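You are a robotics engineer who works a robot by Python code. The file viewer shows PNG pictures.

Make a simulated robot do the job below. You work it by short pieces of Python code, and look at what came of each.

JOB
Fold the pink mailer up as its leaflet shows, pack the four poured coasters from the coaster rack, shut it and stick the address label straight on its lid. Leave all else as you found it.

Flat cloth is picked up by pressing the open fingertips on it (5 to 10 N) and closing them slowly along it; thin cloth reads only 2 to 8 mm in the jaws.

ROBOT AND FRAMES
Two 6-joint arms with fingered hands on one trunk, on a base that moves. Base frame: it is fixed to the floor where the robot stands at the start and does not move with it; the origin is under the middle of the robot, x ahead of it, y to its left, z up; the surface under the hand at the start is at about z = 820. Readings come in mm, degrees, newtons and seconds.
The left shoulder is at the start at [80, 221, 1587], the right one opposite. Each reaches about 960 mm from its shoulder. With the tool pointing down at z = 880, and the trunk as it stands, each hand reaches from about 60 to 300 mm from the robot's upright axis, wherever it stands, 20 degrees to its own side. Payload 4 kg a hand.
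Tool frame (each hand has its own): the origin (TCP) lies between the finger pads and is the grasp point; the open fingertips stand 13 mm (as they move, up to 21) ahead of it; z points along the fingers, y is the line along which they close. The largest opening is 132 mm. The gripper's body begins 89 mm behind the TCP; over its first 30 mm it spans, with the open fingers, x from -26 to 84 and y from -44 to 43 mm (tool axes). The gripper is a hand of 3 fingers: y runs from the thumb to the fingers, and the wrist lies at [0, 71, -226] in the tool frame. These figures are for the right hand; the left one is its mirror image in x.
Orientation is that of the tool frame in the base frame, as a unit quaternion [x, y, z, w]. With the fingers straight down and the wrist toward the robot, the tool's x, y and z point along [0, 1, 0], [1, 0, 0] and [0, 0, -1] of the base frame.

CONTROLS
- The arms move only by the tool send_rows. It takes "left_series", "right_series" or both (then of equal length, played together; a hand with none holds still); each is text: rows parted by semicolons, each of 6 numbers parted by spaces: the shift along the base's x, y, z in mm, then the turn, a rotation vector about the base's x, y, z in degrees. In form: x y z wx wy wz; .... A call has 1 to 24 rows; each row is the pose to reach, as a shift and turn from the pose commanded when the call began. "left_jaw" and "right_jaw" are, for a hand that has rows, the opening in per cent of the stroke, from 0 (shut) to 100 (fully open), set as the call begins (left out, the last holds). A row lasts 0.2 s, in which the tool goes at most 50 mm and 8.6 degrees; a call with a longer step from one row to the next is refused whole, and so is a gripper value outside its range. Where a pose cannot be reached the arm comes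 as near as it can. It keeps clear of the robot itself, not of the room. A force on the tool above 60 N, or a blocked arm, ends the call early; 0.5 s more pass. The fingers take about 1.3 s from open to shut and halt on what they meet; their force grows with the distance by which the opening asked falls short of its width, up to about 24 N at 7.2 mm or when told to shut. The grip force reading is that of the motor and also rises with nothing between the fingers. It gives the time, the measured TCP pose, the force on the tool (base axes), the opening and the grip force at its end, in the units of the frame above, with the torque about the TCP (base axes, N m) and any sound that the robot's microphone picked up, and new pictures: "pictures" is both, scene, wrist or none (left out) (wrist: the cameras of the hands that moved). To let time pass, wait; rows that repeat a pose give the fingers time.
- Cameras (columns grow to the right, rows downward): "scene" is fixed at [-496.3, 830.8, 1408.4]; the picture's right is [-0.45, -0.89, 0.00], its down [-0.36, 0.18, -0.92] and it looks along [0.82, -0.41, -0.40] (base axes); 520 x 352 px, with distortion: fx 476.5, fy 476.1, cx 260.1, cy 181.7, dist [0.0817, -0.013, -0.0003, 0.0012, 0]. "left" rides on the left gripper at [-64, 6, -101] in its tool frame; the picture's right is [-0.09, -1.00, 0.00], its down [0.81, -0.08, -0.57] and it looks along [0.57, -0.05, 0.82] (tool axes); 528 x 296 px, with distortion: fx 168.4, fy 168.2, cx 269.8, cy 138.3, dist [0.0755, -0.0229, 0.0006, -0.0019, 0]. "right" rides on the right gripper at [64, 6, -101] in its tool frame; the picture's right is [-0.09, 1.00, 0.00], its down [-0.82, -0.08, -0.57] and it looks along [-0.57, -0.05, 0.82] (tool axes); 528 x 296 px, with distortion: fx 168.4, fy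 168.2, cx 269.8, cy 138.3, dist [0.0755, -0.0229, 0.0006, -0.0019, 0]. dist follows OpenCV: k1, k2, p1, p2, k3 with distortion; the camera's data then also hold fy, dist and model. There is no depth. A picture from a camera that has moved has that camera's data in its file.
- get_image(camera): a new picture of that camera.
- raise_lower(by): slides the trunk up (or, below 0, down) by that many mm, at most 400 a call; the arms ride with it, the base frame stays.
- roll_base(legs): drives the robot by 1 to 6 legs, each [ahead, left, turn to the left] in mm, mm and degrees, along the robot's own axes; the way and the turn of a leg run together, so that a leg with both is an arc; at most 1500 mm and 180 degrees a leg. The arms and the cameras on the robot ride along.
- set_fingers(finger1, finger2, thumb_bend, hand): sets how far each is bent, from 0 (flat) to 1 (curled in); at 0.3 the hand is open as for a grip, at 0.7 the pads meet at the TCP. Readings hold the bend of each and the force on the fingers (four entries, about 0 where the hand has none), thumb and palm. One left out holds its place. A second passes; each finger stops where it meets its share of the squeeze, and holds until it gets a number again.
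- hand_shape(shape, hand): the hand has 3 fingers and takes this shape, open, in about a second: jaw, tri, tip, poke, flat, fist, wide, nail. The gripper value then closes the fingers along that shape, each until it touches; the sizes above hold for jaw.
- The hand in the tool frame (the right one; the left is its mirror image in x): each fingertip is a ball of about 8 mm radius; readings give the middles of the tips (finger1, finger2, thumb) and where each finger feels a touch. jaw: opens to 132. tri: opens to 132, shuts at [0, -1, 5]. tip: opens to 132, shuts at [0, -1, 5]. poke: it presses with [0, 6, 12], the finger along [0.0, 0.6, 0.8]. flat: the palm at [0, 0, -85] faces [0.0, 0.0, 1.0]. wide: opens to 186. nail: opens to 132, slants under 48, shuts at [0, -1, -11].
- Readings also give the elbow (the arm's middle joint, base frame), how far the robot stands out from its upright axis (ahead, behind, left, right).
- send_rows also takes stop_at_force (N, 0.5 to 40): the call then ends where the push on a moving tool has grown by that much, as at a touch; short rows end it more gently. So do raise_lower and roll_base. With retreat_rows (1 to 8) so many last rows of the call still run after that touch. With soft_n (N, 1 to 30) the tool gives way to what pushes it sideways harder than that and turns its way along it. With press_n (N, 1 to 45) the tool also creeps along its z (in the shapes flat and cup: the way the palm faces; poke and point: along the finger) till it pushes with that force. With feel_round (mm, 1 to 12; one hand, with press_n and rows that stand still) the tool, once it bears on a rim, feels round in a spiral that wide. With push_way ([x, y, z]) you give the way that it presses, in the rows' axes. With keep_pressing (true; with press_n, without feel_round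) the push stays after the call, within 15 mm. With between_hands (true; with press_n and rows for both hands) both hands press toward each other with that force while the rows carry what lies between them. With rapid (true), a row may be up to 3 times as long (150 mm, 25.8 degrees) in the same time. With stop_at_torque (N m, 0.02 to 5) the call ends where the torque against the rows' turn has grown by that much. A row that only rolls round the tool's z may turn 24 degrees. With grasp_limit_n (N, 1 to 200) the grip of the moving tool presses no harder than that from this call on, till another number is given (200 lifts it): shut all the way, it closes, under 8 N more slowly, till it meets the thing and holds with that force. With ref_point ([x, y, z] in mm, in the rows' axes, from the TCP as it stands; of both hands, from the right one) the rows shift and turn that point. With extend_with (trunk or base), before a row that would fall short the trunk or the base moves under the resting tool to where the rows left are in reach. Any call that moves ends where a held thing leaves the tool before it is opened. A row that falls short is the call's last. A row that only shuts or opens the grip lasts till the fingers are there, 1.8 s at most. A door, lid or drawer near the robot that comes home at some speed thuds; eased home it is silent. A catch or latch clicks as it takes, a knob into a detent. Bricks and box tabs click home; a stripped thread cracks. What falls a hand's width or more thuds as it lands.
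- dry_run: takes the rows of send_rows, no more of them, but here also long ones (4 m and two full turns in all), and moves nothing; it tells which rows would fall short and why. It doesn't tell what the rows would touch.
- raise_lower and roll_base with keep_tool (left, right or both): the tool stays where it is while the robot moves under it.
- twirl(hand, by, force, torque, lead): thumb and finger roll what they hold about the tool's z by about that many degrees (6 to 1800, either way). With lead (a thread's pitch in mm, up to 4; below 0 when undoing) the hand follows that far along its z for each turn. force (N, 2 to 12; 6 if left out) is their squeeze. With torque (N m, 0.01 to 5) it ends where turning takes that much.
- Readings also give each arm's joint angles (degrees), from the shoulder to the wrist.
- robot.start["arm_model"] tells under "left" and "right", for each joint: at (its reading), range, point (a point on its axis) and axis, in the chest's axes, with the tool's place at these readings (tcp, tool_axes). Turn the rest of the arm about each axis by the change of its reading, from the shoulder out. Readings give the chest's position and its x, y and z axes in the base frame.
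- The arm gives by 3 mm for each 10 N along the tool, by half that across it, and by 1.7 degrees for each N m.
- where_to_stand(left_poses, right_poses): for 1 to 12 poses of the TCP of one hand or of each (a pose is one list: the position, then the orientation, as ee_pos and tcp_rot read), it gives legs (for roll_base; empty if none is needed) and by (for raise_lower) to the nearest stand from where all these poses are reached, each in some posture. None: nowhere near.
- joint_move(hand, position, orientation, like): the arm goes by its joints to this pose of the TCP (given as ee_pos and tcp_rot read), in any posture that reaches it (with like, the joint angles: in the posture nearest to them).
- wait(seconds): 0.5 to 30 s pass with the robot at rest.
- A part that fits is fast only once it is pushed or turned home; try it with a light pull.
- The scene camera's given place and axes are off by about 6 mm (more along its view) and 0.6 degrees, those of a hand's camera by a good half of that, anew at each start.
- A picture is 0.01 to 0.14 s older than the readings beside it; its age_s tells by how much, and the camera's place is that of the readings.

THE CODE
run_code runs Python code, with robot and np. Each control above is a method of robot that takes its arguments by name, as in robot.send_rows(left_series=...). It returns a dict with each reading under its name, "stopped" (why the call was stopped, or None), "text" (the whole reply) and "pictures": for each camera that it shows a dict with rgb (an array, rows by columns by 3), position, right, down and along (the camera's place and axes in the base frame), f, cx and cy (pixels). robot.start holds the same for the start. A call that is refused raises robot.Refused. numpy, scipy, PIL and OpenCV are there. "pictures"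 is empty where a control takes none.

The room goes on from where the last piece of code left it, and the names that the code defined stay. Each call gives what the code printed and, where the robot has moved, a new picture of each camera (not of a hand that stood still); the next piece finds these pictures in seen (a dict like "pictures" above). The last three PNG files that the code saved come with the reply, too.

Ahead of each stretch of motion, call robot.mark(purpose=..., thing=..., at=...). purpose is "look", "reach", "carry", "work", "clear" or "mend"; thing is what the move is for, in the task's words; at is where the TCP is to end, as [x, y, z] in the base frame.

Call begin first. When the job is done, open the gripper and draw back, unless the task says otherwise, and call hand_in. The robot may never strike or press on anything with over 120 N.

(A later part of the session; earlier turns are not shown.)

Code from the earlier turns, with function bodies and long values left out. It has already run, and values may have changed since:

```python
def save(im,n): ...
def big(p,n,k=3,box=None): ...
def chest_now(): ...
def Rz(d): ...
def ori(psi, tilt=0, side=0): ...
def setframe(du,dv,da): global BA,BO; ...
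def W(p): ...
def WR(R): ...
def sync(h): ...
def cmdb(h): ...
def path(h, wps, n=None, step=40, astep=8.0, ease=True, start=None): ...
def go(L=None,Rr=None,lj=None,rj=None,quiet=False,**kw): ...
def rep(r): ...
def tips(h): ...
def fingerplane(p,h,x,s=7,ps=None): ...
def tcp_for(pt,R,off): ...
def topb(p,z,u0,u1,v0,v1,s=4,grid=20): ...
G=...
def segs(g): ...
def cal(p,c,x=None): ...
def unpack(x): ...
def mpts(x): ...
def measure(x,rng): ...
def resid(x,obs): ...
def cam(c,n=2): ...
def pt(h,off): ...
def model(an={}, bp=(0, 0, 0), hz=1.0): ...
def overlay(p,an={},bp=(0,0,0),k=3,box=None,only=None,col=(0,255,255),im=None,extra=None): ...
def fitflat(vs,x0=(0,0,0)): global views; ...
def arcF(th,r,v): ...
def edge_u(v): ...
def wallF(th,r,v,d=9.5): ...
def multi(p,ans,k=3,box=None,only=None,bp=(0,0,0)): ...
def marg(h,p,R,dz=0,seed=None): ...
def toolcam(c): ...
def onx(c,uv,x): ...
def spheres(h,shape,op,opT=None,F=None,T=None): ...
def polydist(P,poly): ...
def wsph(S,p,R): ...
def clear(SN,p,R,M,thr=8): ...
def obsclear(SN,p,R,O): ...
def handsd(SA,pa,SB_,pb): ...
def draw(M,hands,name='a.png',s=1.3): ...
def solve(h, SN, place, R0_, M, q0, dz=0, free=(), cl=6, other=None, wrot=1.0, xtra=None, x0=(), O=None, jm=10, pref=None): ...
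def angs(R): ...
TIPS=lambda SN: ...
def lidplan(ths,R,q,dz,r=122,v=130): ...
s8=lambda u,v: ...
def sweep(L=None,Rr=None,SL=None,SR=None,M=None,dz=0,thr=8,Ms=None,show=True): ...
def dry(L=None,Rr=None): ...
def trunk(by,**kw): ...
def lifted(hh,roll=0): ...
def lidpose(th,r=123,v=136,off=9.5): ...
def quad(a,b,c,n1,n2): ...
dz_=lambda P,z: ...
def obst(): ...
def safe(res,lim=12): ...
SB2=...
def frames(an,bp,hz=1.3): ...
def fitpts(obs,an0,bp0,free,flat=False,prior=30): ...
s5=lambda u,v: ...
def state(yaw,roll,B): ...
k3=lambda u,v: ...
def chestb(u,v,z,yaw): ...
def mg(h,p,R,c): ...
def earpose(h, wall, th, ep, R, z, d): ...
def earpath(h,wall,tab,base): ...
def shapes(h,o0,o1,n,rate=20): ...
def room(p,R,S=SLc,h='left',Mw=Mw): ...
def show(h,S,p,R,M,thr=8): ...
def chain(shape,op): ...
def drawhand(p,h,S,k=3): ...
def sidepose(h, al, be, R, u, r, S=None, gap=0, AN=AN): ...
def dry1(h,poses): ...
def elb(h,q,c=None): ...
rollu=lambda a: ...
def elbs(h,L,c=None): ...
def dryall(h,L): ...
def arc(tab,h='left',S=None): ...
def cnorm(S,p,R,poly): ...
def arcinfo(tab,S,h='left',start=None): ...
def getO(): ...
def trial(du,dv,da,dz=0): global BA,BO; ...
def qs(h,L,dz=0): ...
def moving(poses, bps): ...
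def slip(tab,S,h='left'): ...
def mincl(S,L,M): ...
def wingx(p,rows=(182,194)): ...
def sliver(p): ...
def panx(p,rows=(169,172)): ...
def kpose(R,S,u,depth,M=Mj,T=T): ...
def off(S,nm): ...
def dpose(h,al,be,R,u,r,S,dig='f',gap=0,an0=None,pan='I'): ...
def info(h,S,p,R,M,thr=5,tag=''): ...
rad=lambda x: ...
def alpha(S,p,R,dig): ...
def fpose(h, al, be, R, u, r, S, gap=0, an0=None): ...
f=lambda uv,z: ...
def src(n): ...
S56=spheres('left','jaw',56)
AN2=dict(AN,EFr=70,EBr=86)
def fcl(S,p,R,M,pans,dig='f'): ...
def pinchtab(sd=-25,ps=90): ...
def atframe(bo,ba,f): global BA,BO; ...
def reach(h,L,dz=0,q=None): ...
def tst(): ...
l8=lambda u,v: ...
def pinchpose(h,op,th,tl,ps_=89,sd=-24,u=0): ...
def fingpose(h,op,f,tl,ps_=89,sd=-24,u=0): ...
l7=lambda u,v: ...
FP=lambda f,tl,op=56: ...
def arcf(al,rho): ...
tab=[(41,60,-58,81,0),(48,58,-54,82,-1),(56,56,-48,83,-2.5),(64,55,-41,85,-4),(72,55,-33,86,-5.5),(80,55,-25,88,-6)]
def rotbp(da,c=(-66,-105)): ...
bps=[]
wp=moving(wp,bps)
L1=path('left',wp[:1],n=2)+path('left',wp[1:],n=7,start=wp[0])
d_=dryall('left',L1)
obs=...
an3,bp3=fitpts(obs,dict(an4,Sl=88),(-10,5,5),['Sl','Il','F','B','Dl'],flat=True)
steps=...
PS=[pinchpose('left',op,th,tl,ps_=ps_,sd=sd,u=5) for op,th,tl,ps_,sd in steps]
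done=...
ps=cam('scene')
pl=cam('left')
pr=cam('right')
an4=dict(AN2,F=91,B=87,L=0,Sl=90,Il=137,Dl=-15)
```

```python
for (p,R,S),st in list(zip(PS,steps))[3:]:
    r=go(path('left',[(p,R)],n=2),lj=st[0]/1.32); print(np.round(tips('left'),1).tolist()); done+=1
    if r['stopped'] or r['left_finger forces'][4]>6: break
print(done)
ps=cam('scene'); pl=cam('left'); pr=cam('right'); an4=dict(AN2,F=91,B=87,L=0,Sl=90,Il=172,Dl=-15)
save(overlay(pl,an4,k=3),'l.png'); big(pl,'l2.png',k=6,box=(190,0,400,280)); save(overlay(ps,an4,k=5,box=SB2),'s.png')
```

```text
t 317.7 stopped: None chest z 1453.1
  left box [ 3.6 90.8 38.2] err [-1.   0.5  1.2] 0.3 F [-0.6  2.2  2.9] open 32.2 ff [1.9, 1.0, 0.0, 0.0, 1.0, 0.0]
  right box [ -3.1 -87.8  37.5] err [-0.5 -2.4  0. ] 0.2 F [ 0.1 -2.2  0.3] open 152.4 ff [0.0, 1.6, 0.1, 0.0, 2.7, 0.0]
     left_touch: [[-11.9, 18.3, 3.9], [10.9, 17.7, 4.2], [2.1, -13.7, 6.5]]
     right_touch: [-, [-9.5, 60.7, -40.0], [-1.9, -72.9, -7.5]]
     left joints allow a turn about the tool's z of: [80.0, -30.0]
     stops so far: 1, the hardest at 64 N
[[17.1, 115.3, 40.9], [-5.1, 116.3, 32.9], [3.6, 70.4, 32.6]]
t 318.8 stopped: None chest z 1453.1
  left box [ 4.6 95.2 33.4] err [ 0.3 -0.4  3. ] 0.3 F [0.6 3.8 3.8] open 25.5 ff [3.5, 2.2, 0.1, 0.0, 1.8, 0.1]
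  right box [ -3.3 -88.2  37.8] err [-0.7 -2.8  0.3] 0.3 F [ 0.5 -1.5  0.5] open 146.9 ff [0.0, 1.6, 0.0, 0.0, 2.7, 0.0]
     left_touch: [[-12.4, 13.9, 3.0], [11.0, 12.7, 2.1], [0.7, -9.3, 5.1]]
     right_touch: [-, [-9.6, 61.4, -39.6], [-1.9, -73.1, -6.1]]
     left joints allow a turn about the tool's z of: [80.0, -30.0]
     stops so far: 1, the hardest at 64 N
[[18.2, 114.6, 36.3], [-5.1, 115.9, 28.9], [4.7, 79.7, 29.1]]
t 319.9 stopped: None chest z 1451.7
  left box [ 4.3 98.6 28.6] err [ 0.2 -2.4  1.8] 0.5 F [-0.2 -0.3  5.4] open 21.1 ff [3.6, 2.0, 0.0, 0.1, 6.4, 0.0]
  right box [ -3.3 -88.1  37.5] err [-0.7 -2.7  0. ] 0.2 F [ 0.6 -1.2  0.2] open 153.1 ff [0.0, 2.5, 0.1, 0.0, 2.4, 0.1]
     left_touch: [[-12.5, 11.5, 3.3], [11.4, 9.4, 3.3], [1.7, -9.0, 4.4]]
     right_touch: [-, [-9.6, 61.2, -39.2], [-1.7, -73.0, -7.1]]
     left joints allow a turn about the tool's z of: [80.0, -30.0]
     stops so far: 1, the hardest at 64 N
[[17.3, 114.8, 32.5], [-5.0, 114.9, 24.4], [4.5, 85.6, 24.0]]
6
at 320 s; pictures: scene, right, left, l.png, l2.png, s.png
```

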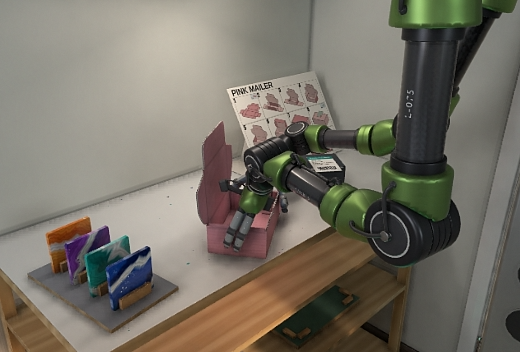

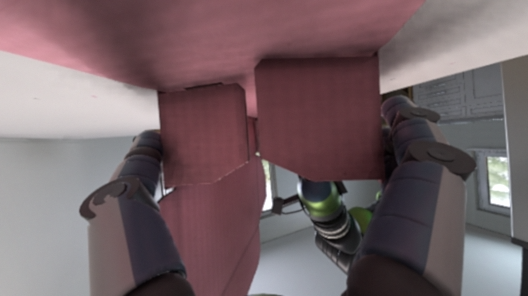

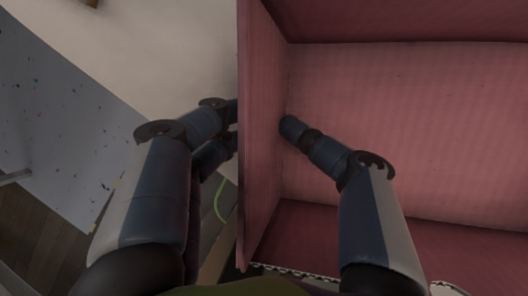

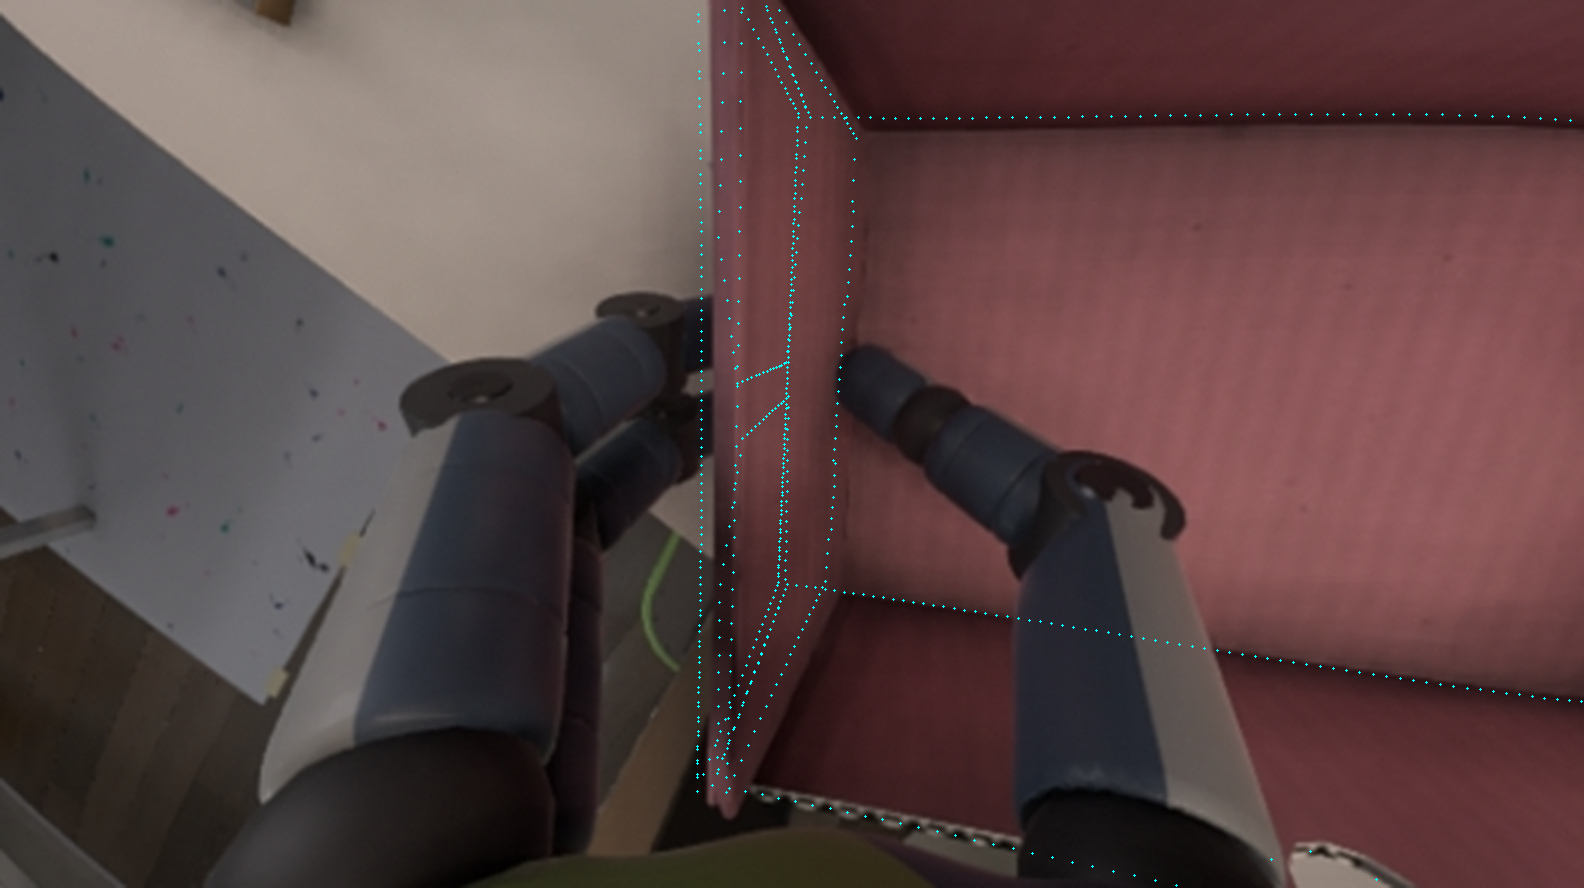

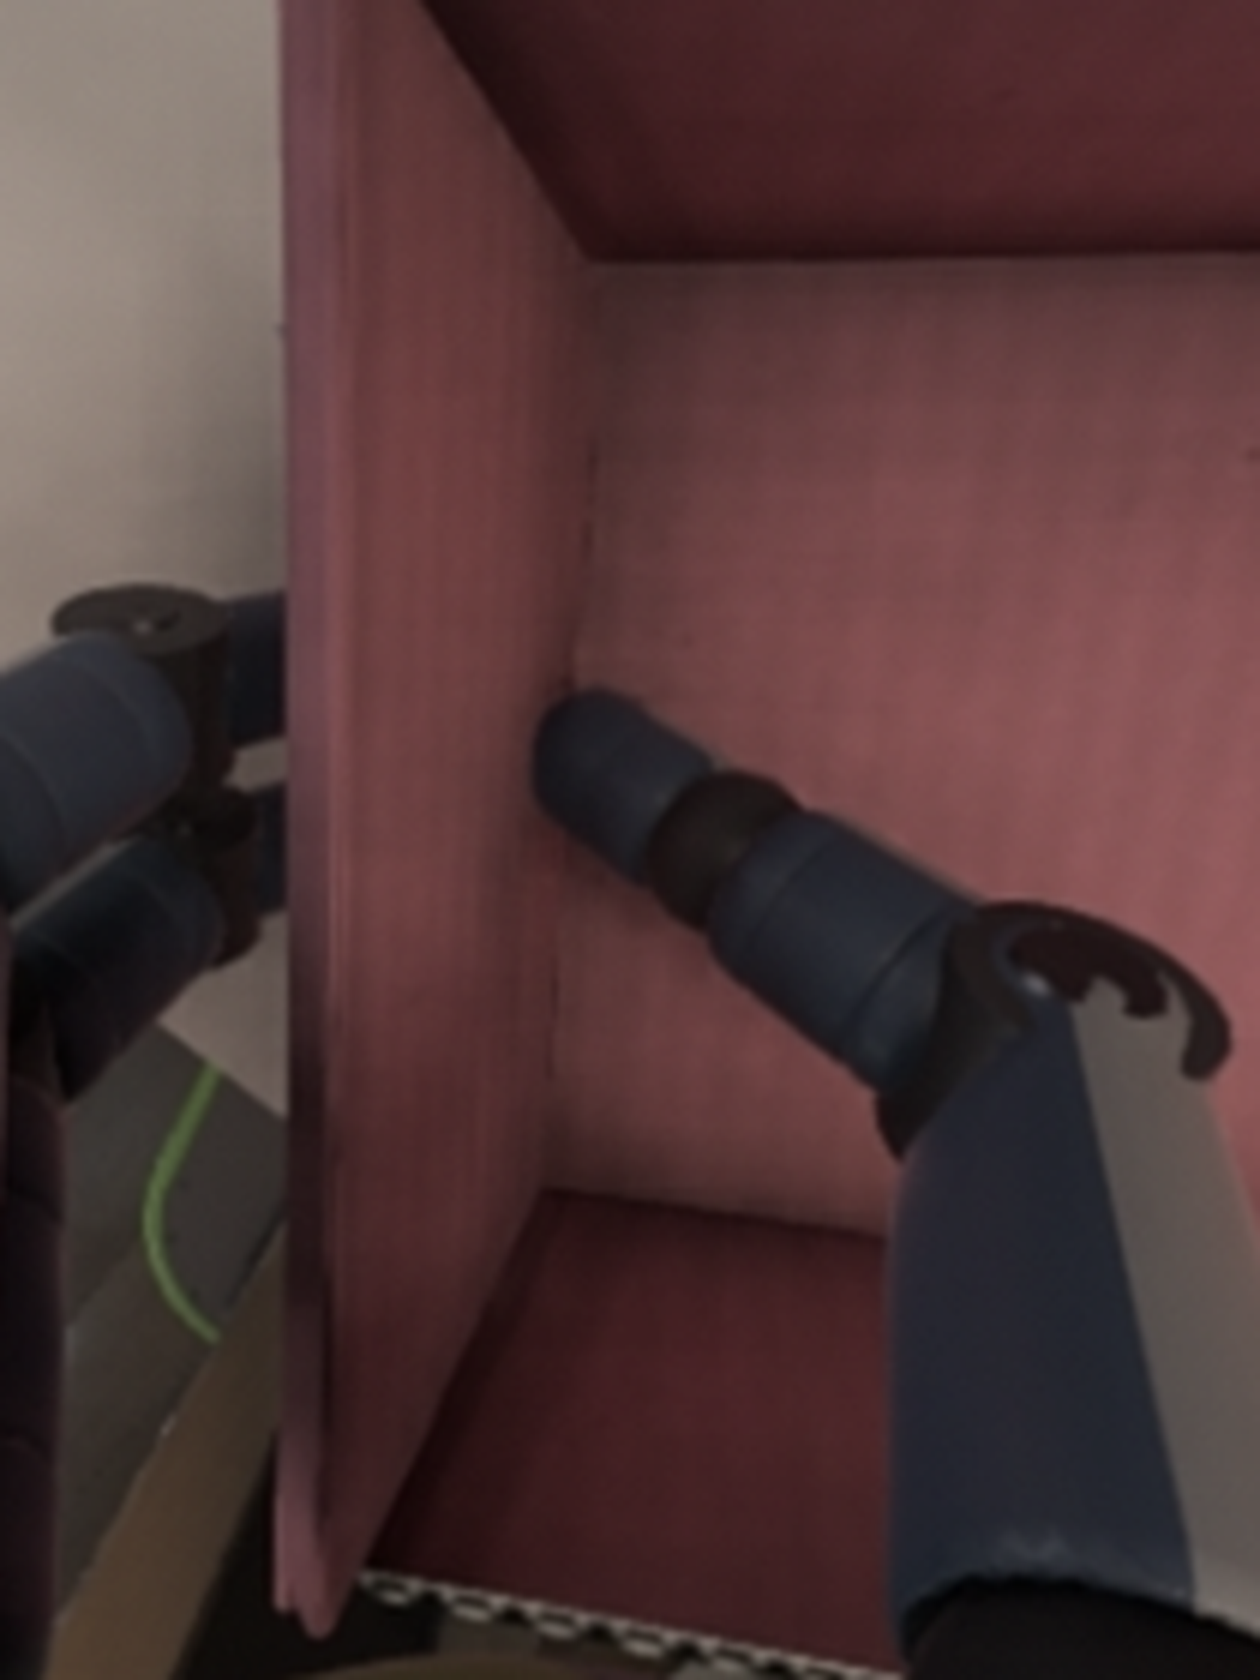

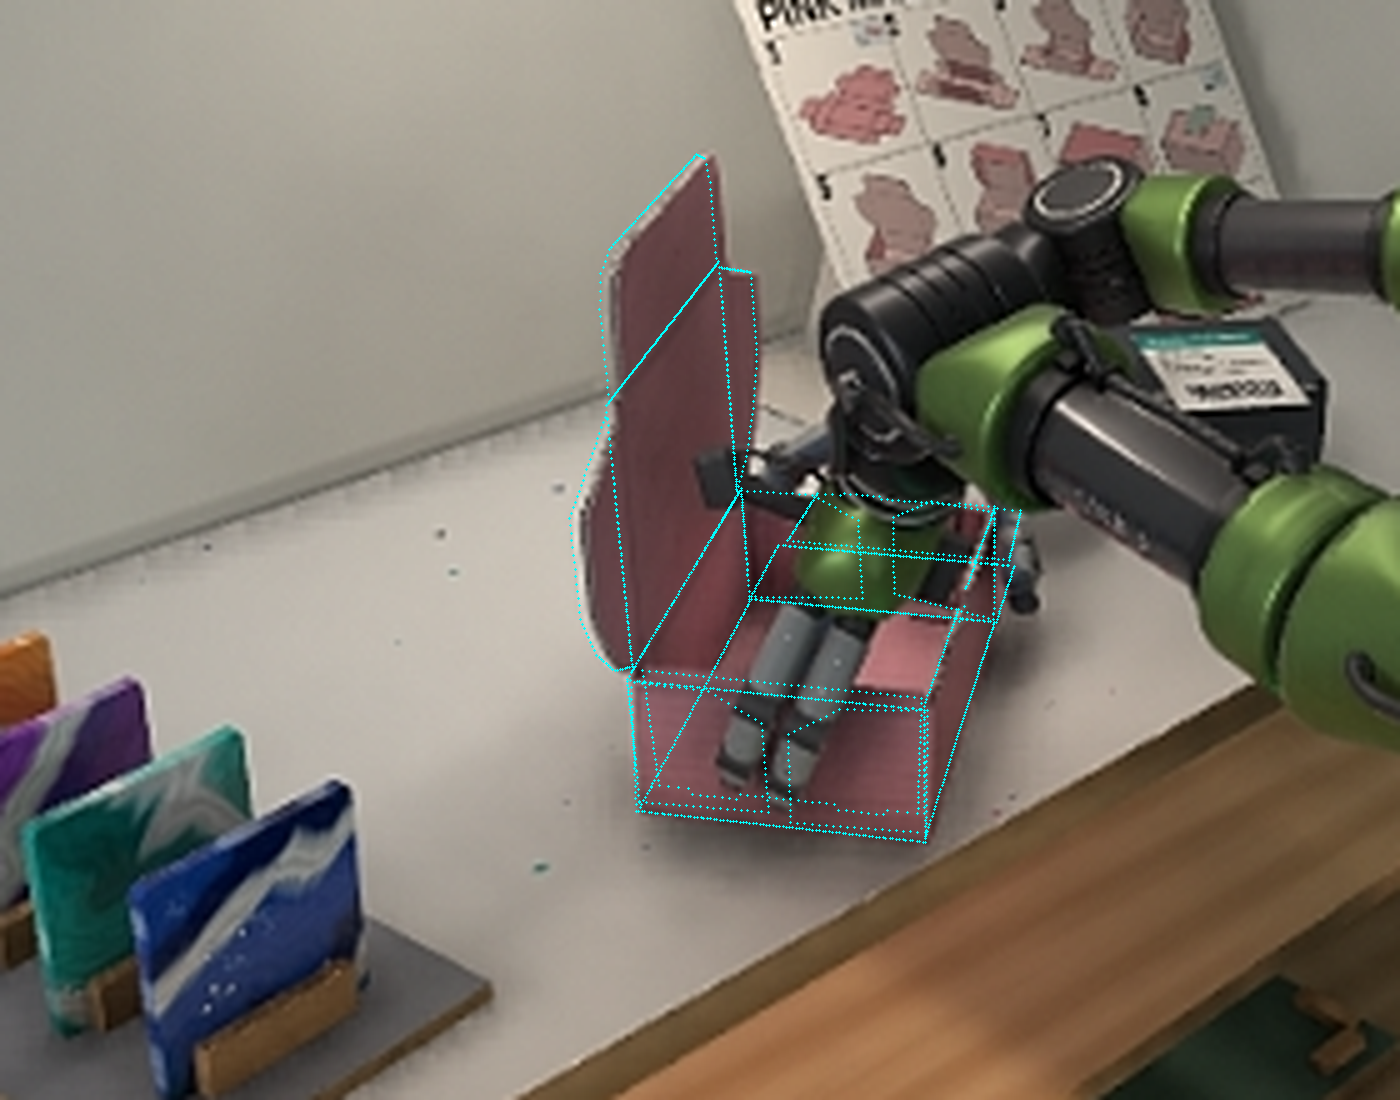

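```python
L1=path('left',[(np.array([4.3,102,30]),ori(89,7,-20))],n=2); L1+=[L1[-1]]*2
r=go(L1,lj=0,grasp_limit_n=20); print(np.round(tips('left'),1).tolist())
if r['stopped']: sync('right')
ps=cam('scene'); pl=cam('left'); pr=cam('right'); an4=dict(AN2,F=91,B=88,L=0,Sl=90,Il=180,Dl=0)
save(overlay(pl,an4,k=3),'l.png'); big(pl,'l2.png',k=6,box=(190,0,400,280)); big(ps,'s.png',k=20,box=(190,205,280,270))
```

```text
t 321.4 stopped: None chest z 1451.6
  left box [  5.6 100.6  30.3] err [ 1.3 -1.4  0.3] 0.2 F [-0.8  1.7  0. ] open 17.8 ff [8.1, 6.8, 0.1, 0.0, 12.5, 0.1]
  right box [ -3.  -88.   37.7] err [-0.4 -2.6  0.2] 0.3 F [ 1.2 -1.2  0.5] open 148.0 ff [0.0, 1.0, 0.0, 0.0, 2.1, 0.0]
     left_mean force: [-1.42, 0.58, -0.1]
     left_touch: [[-12.5, 9.5, 3.0], [10.7, 7.9, 2.8], [0.8, -7.5, 3.1]]
     right_mean force: [1.01, -0.91, 0.73]
     right_touch: [-, [-8.7, 60.4, -38.7], [-1.5, -73.1, -5.8]]
     left joints allow a turn about the tool's z of: [80.0, -30.0]
     stops so far: 1, the hardest at 64 N
[[18.9, 114.2, 31.8], [-3.5, 114.9, 23.7], [6.1, 87.3, 27.1]]
at 321 s; pictures: scene, right, left, l.png, l2.png, s.png
```

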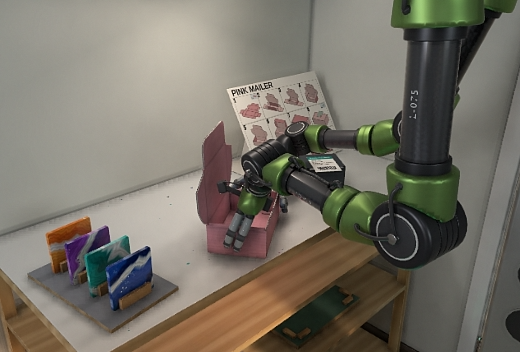

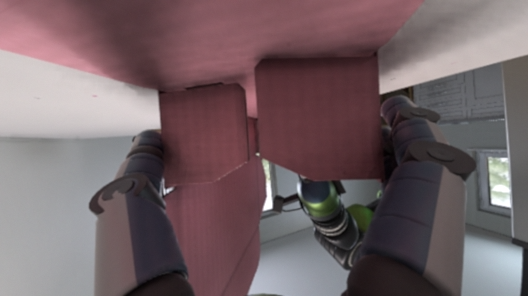

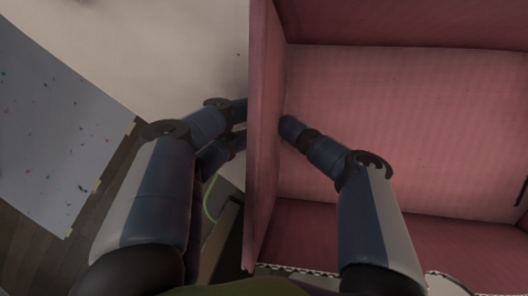

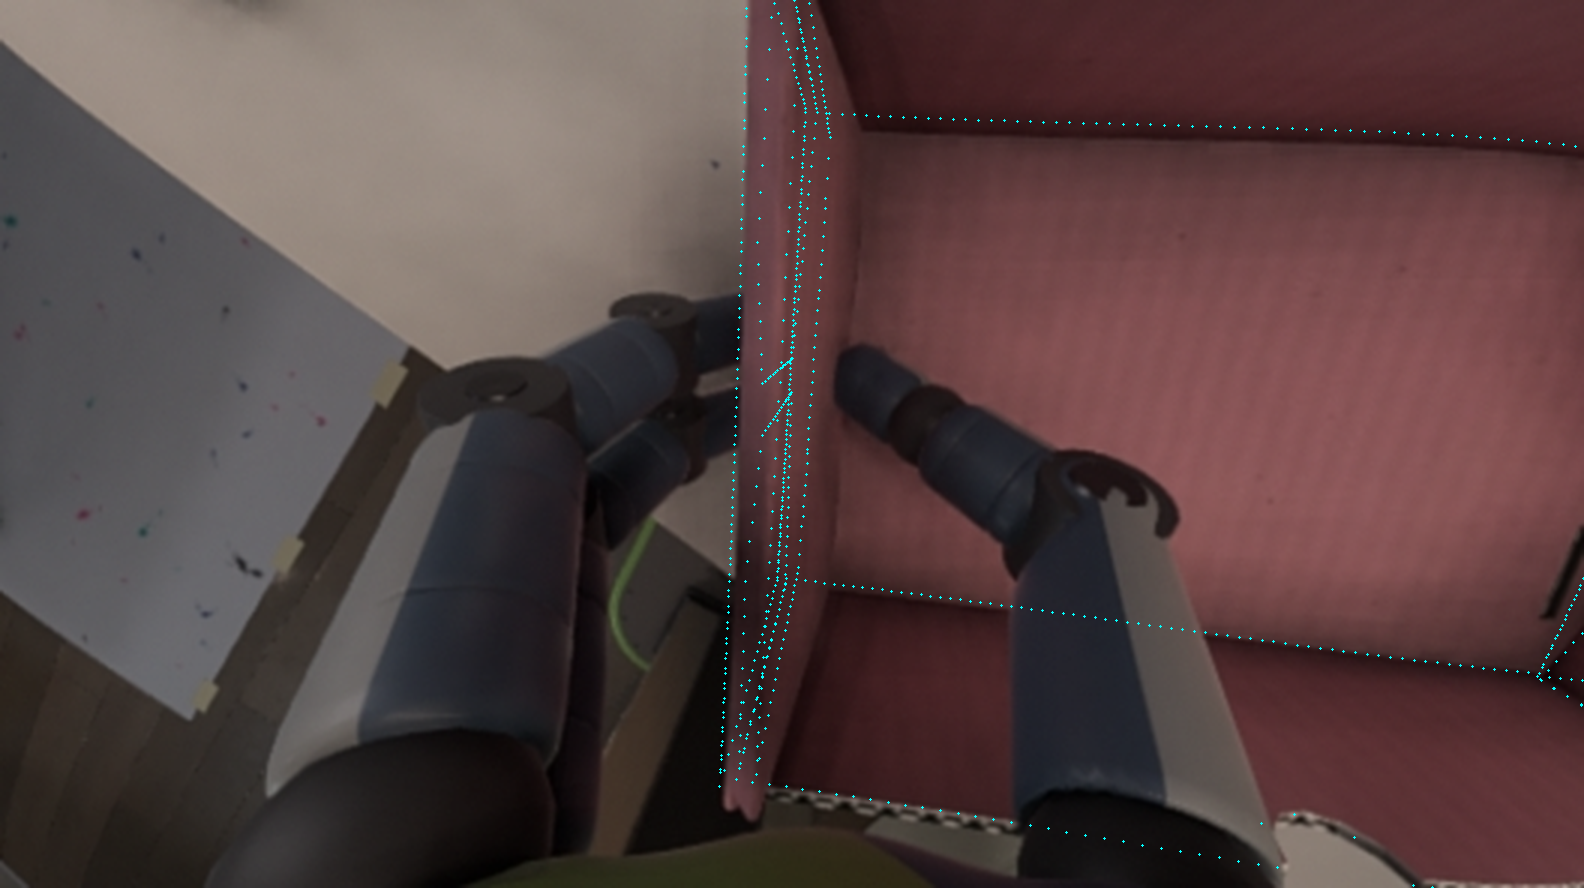

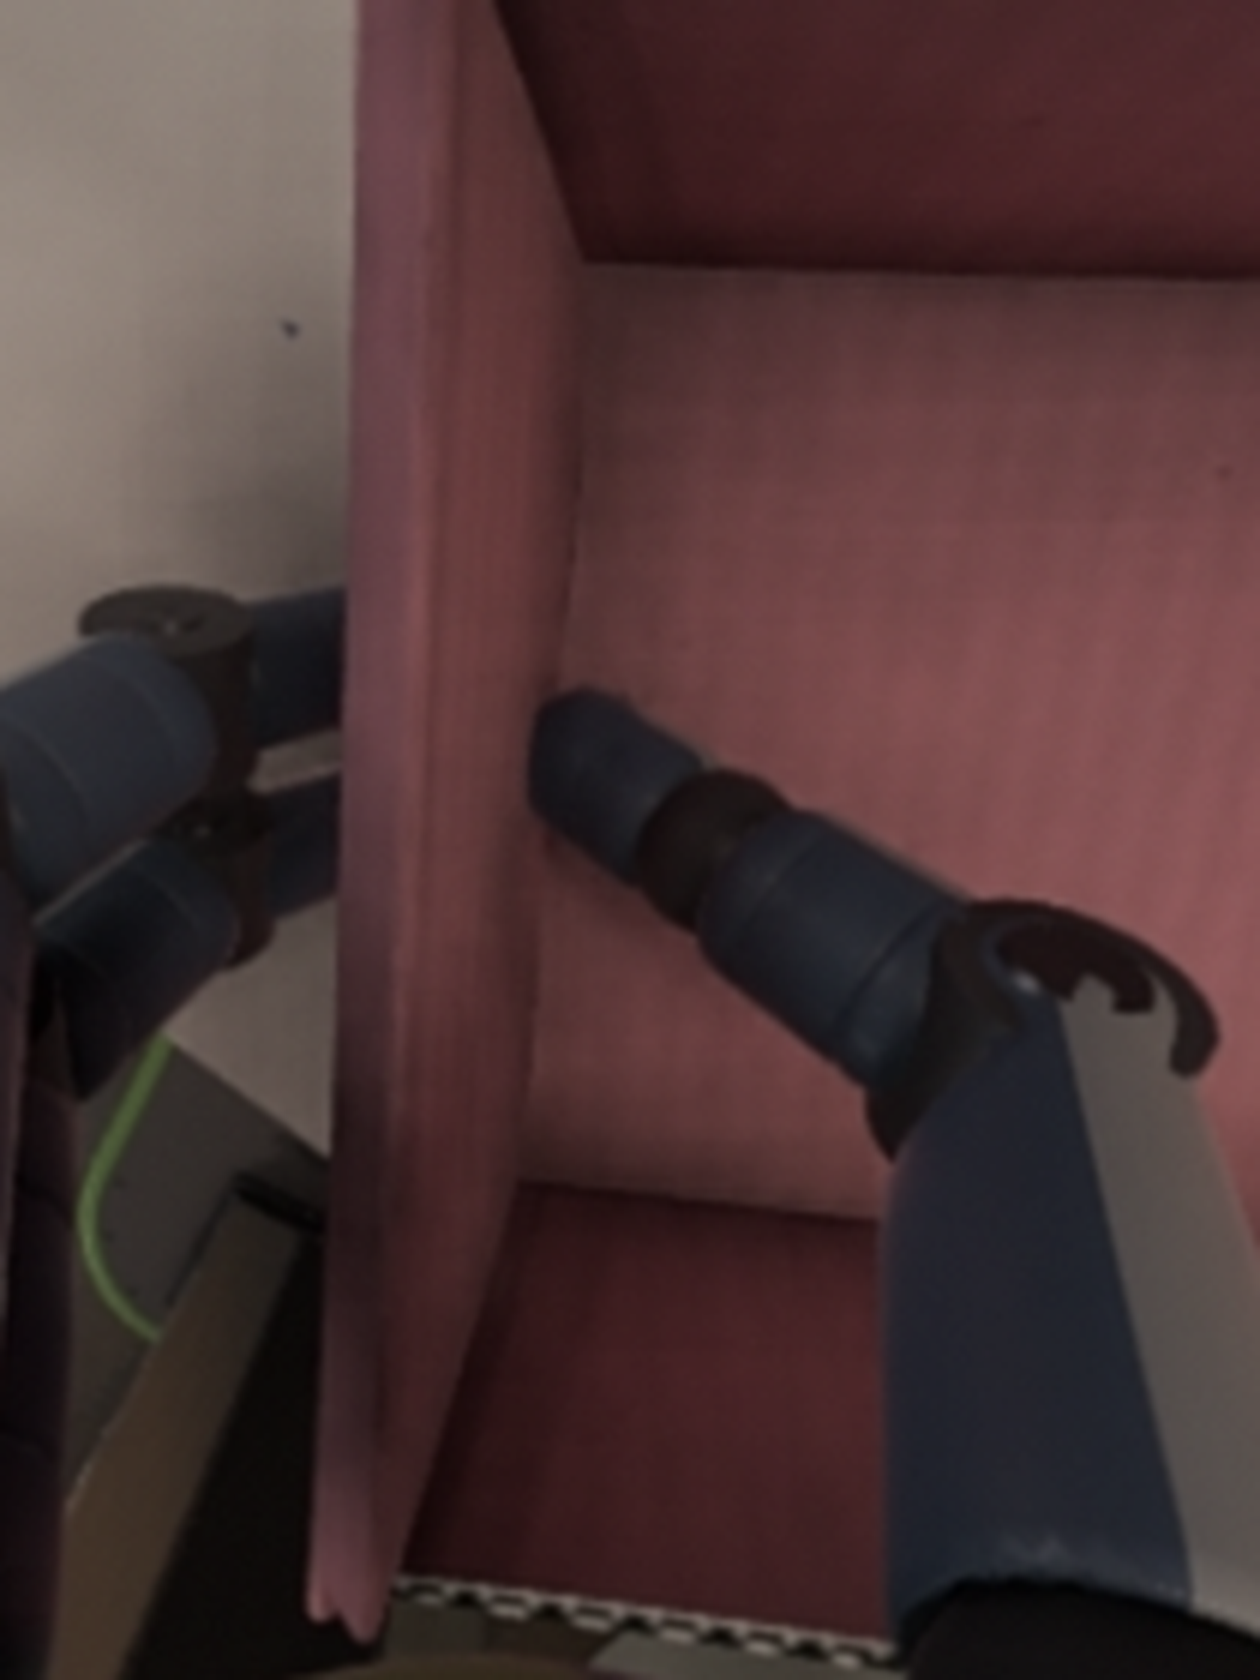

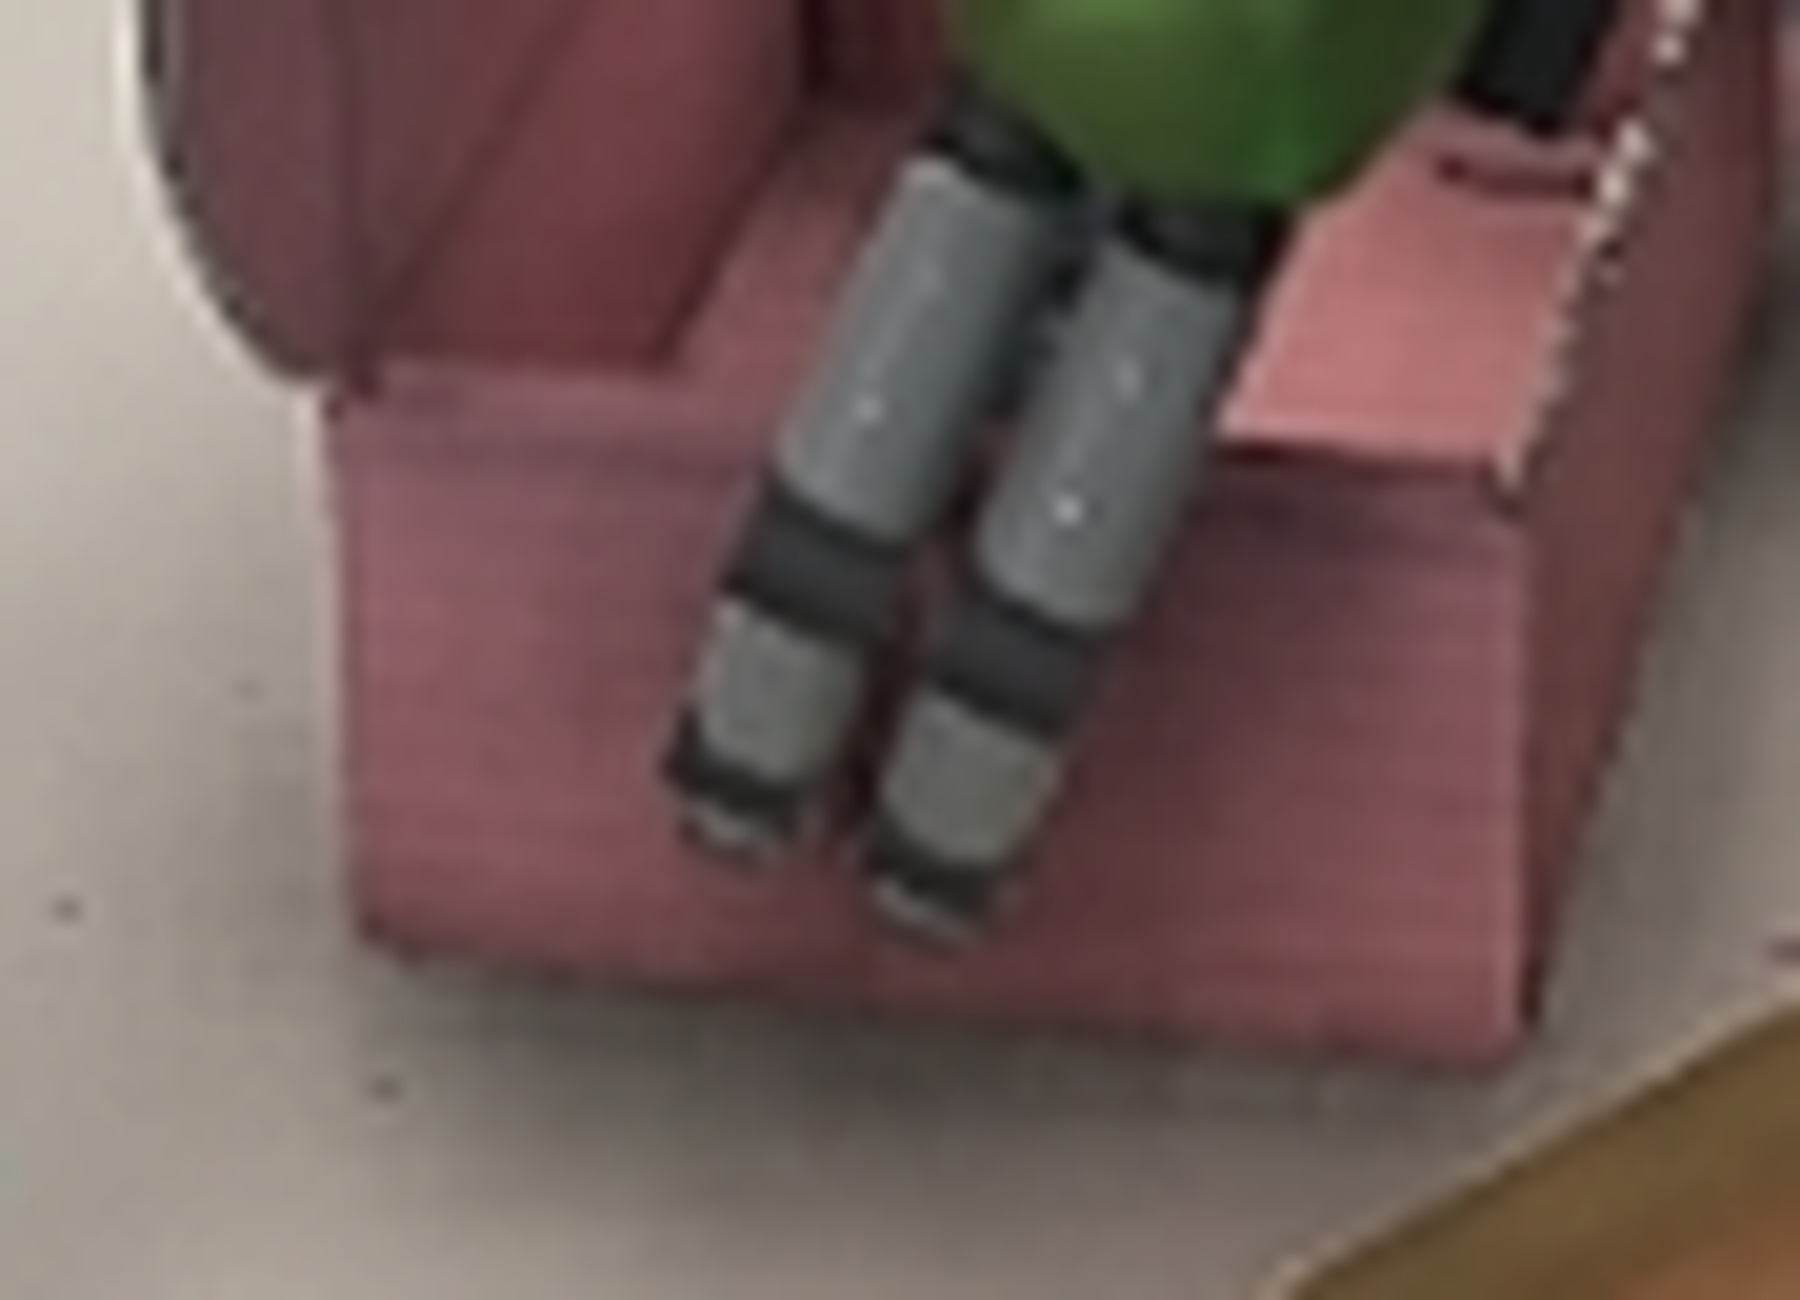

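```python
pS=cam('scene',3); pL=cam('left',3); pR=cam('right',3)
big(pS,'a.png',5,SB2); big(pL,'b.png',3); big(pR,'c.png',3)
print(tips('left'),tips('right'))
```

```text
[[ 18.8919939  114.22083411  31.80184096]
 [ -3.50057573 114.87488945  23.73245208]
 [  6.05422255  87.30031775  27.09679834]] [[ -85.64467222  -80.58160063   29.20469868]
 [ -81.15197552  -66.80369672   47.72590383]
 [  79.79425013 -101.72972159   36.03038184]]
at 321 s; pictures: a.png, b.png, c.png
```

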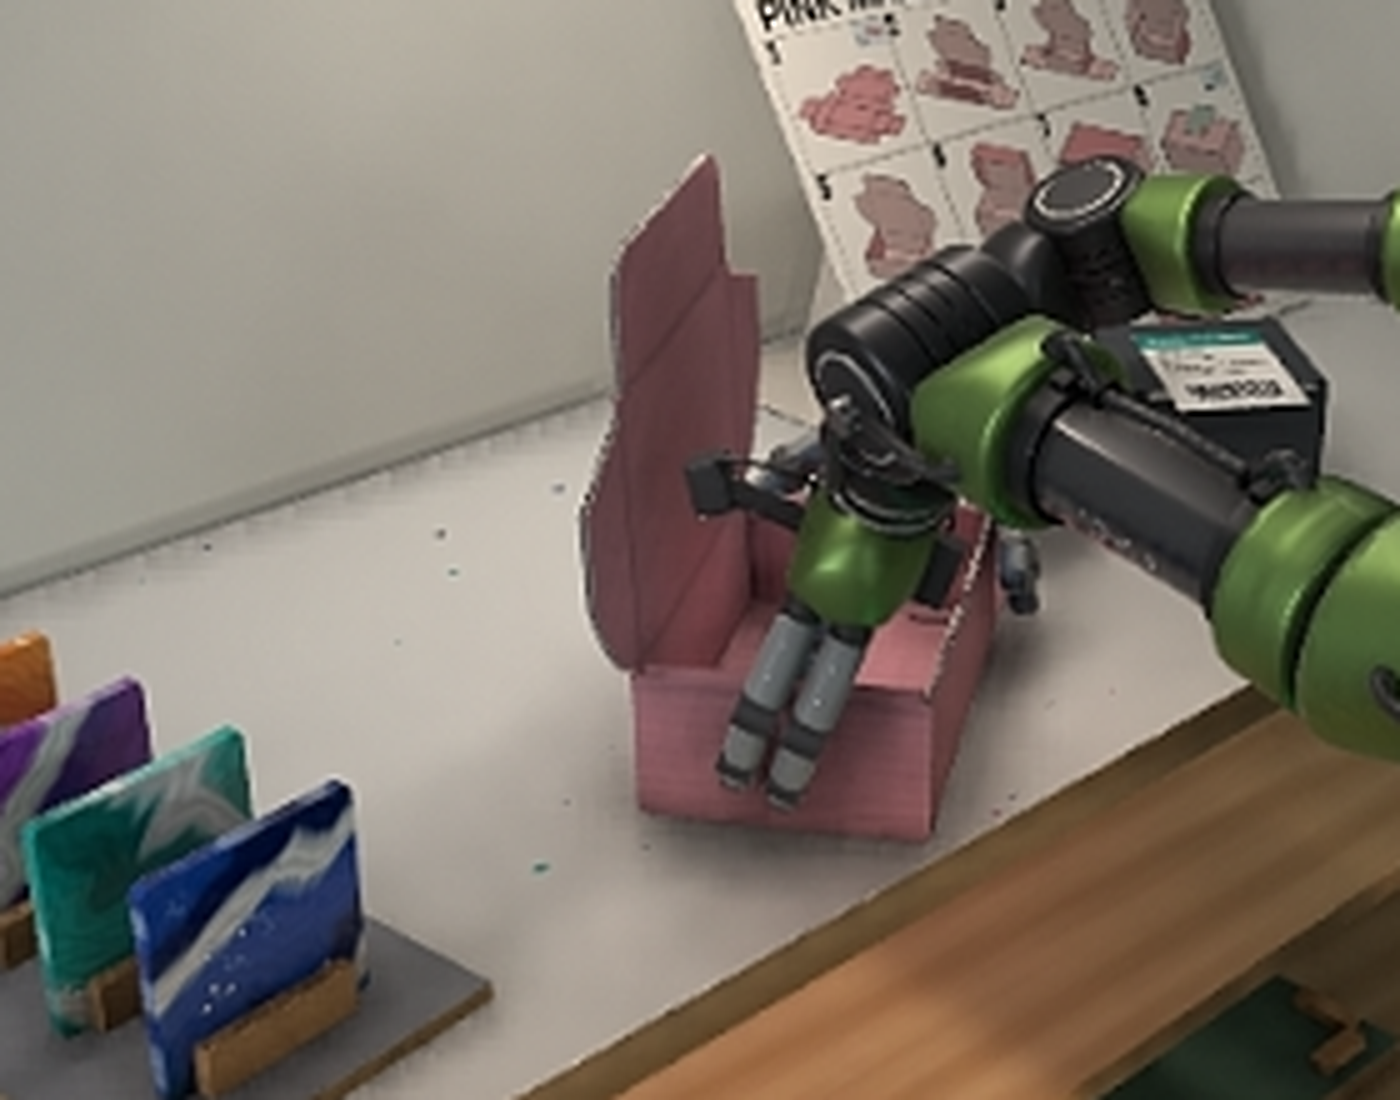

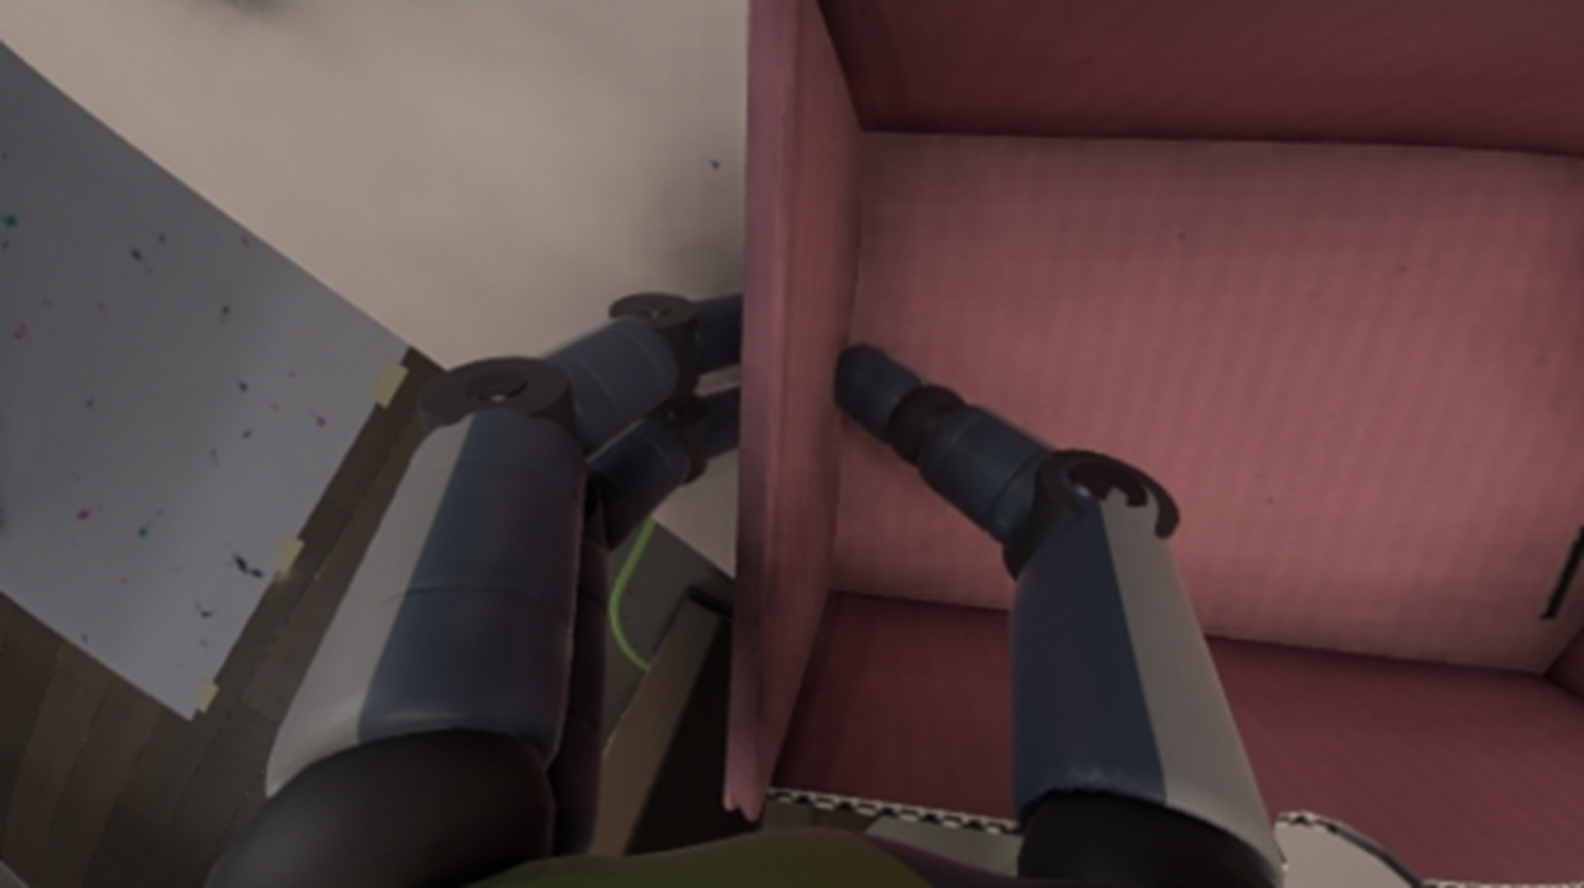

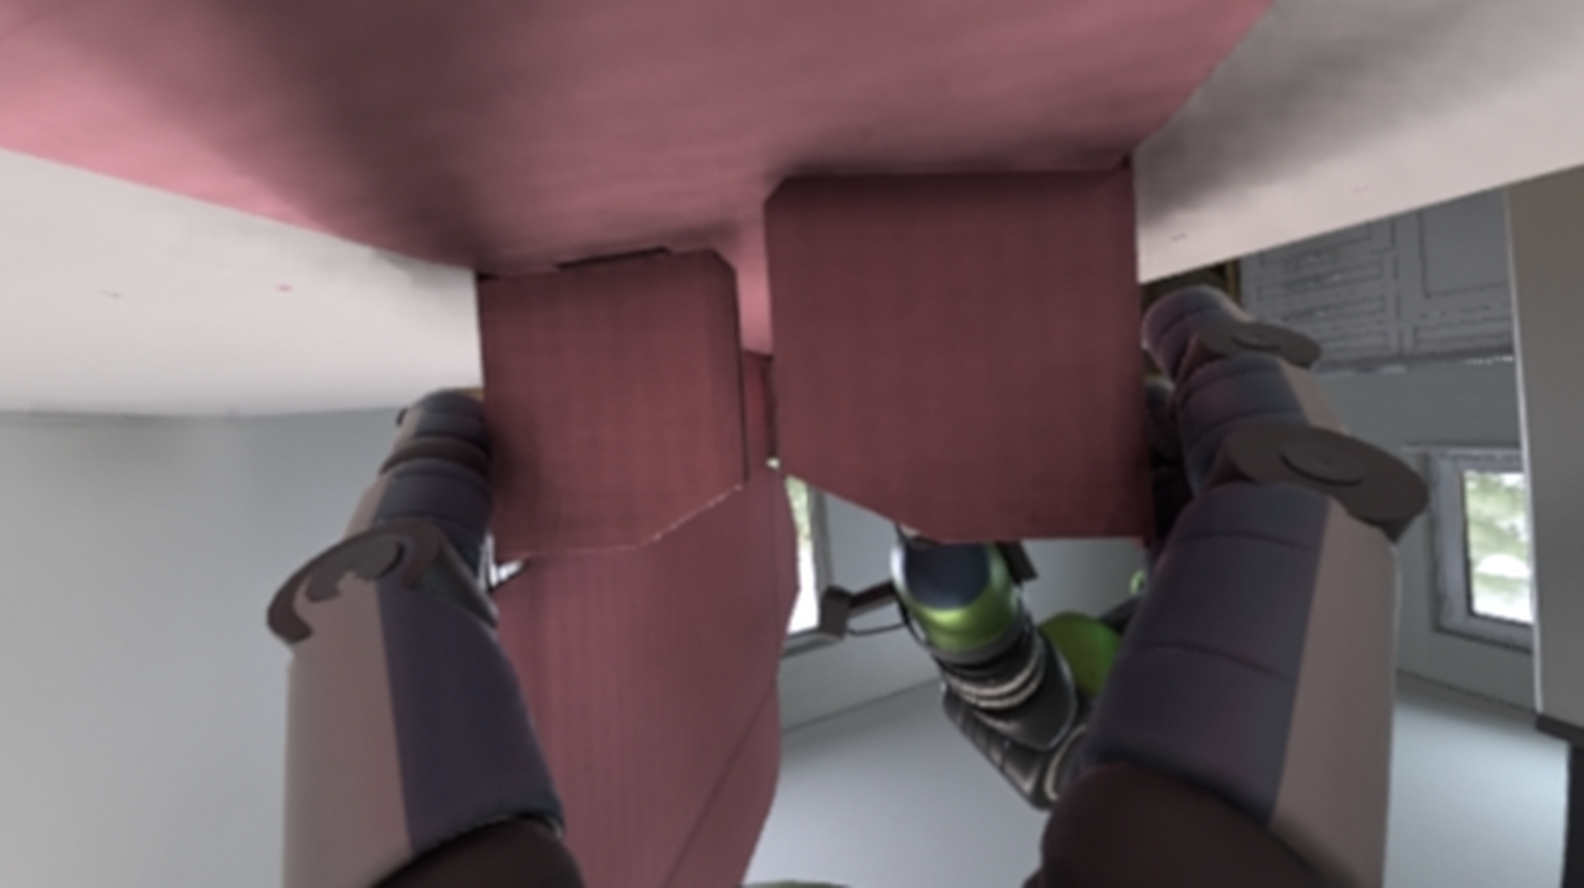

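```python
p,R=cmdb('left')
robot.mark(purpose='work',thing='left inner wall of the mailer',at=W(p).tolist())
r=go(L=[(p,R)]*4,lj=0,grasp_limit_n=200)
print(np.round(tips('left'),1)); print(r['text'][-600:])
```

```text
t 322.9 stopped: None chest z 1451.7
  left box [  5.7 100.5  30.2] err [ 1.4 -1.5  0.2] 0.2 F [-0.6  1.8 -0.6] open 17.0 ff [9.5, 8.4, 0.0, 0.0, 15.6, 0.0]
  right box [ -2.9 -88.2  37.7] err [-0.4 -2.8  0.2] 0.3 F [ 0.1 -1.2  0.7] open 148.9 ff [0.1, 1.2, 0.0, 0.0, 2.2, 0.0]
     left_mean force: [-1.47, 0.73, 0.0]
     left_touch: [[-11.7, 9.0, 2.2], [10.9, 6.9, 3.5], [0.8, -5.2, 2.7]]
     right_mean force: [1.22, -0.28, 0.66]
     right_touch: [-, [-8.4, 61.8, -39.0], [-2.0, -73.4, -6.5]]
     left joints allow a turn about the tool's z of: [80.0, -30.0]
     stops so far: 1, the hardest at 64 N
[[ 19.1 114.2  32.8]
 [ -3.4 114.8  23.6]
 [  6.1  88.4  27.5]]
 0.0, 2.2, 0.0]
right_fingertips: [[11.9, 82.6, 0.2], [-12.6, 82.9, 0.2], [0.2, -83.0, -1.4]]
right_touch: [-, [-8.4, 61.8, -39.0], [-2.0, -73.4, -6.5]]
right_joint angles: [4.0, 9.9, 0.0, 69.1, 66.2, -61.6, 158.7]
right_elbow: [273.1, 20.9, 1091.4]
left joints allow a turn about the tool's z of: [80.0, -30.0]
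trunk travel left (down, up): [-705.0, 135.0]
robot x, y, heading: [5.5, 139.6, 28.0]
stands out: [622.0, 290.0, 310.0, 316.0]
chest position: [9.5, 137.3, 1451.7]
chest axes: [[0.882, 0.4713, -0.0018], [-0.4713, 0.882, 0.0001], [0.0016, 0.0007, 1.0]]
stops so far: 1, the hardest at 64 N
at 323 s; pictures: scene
```

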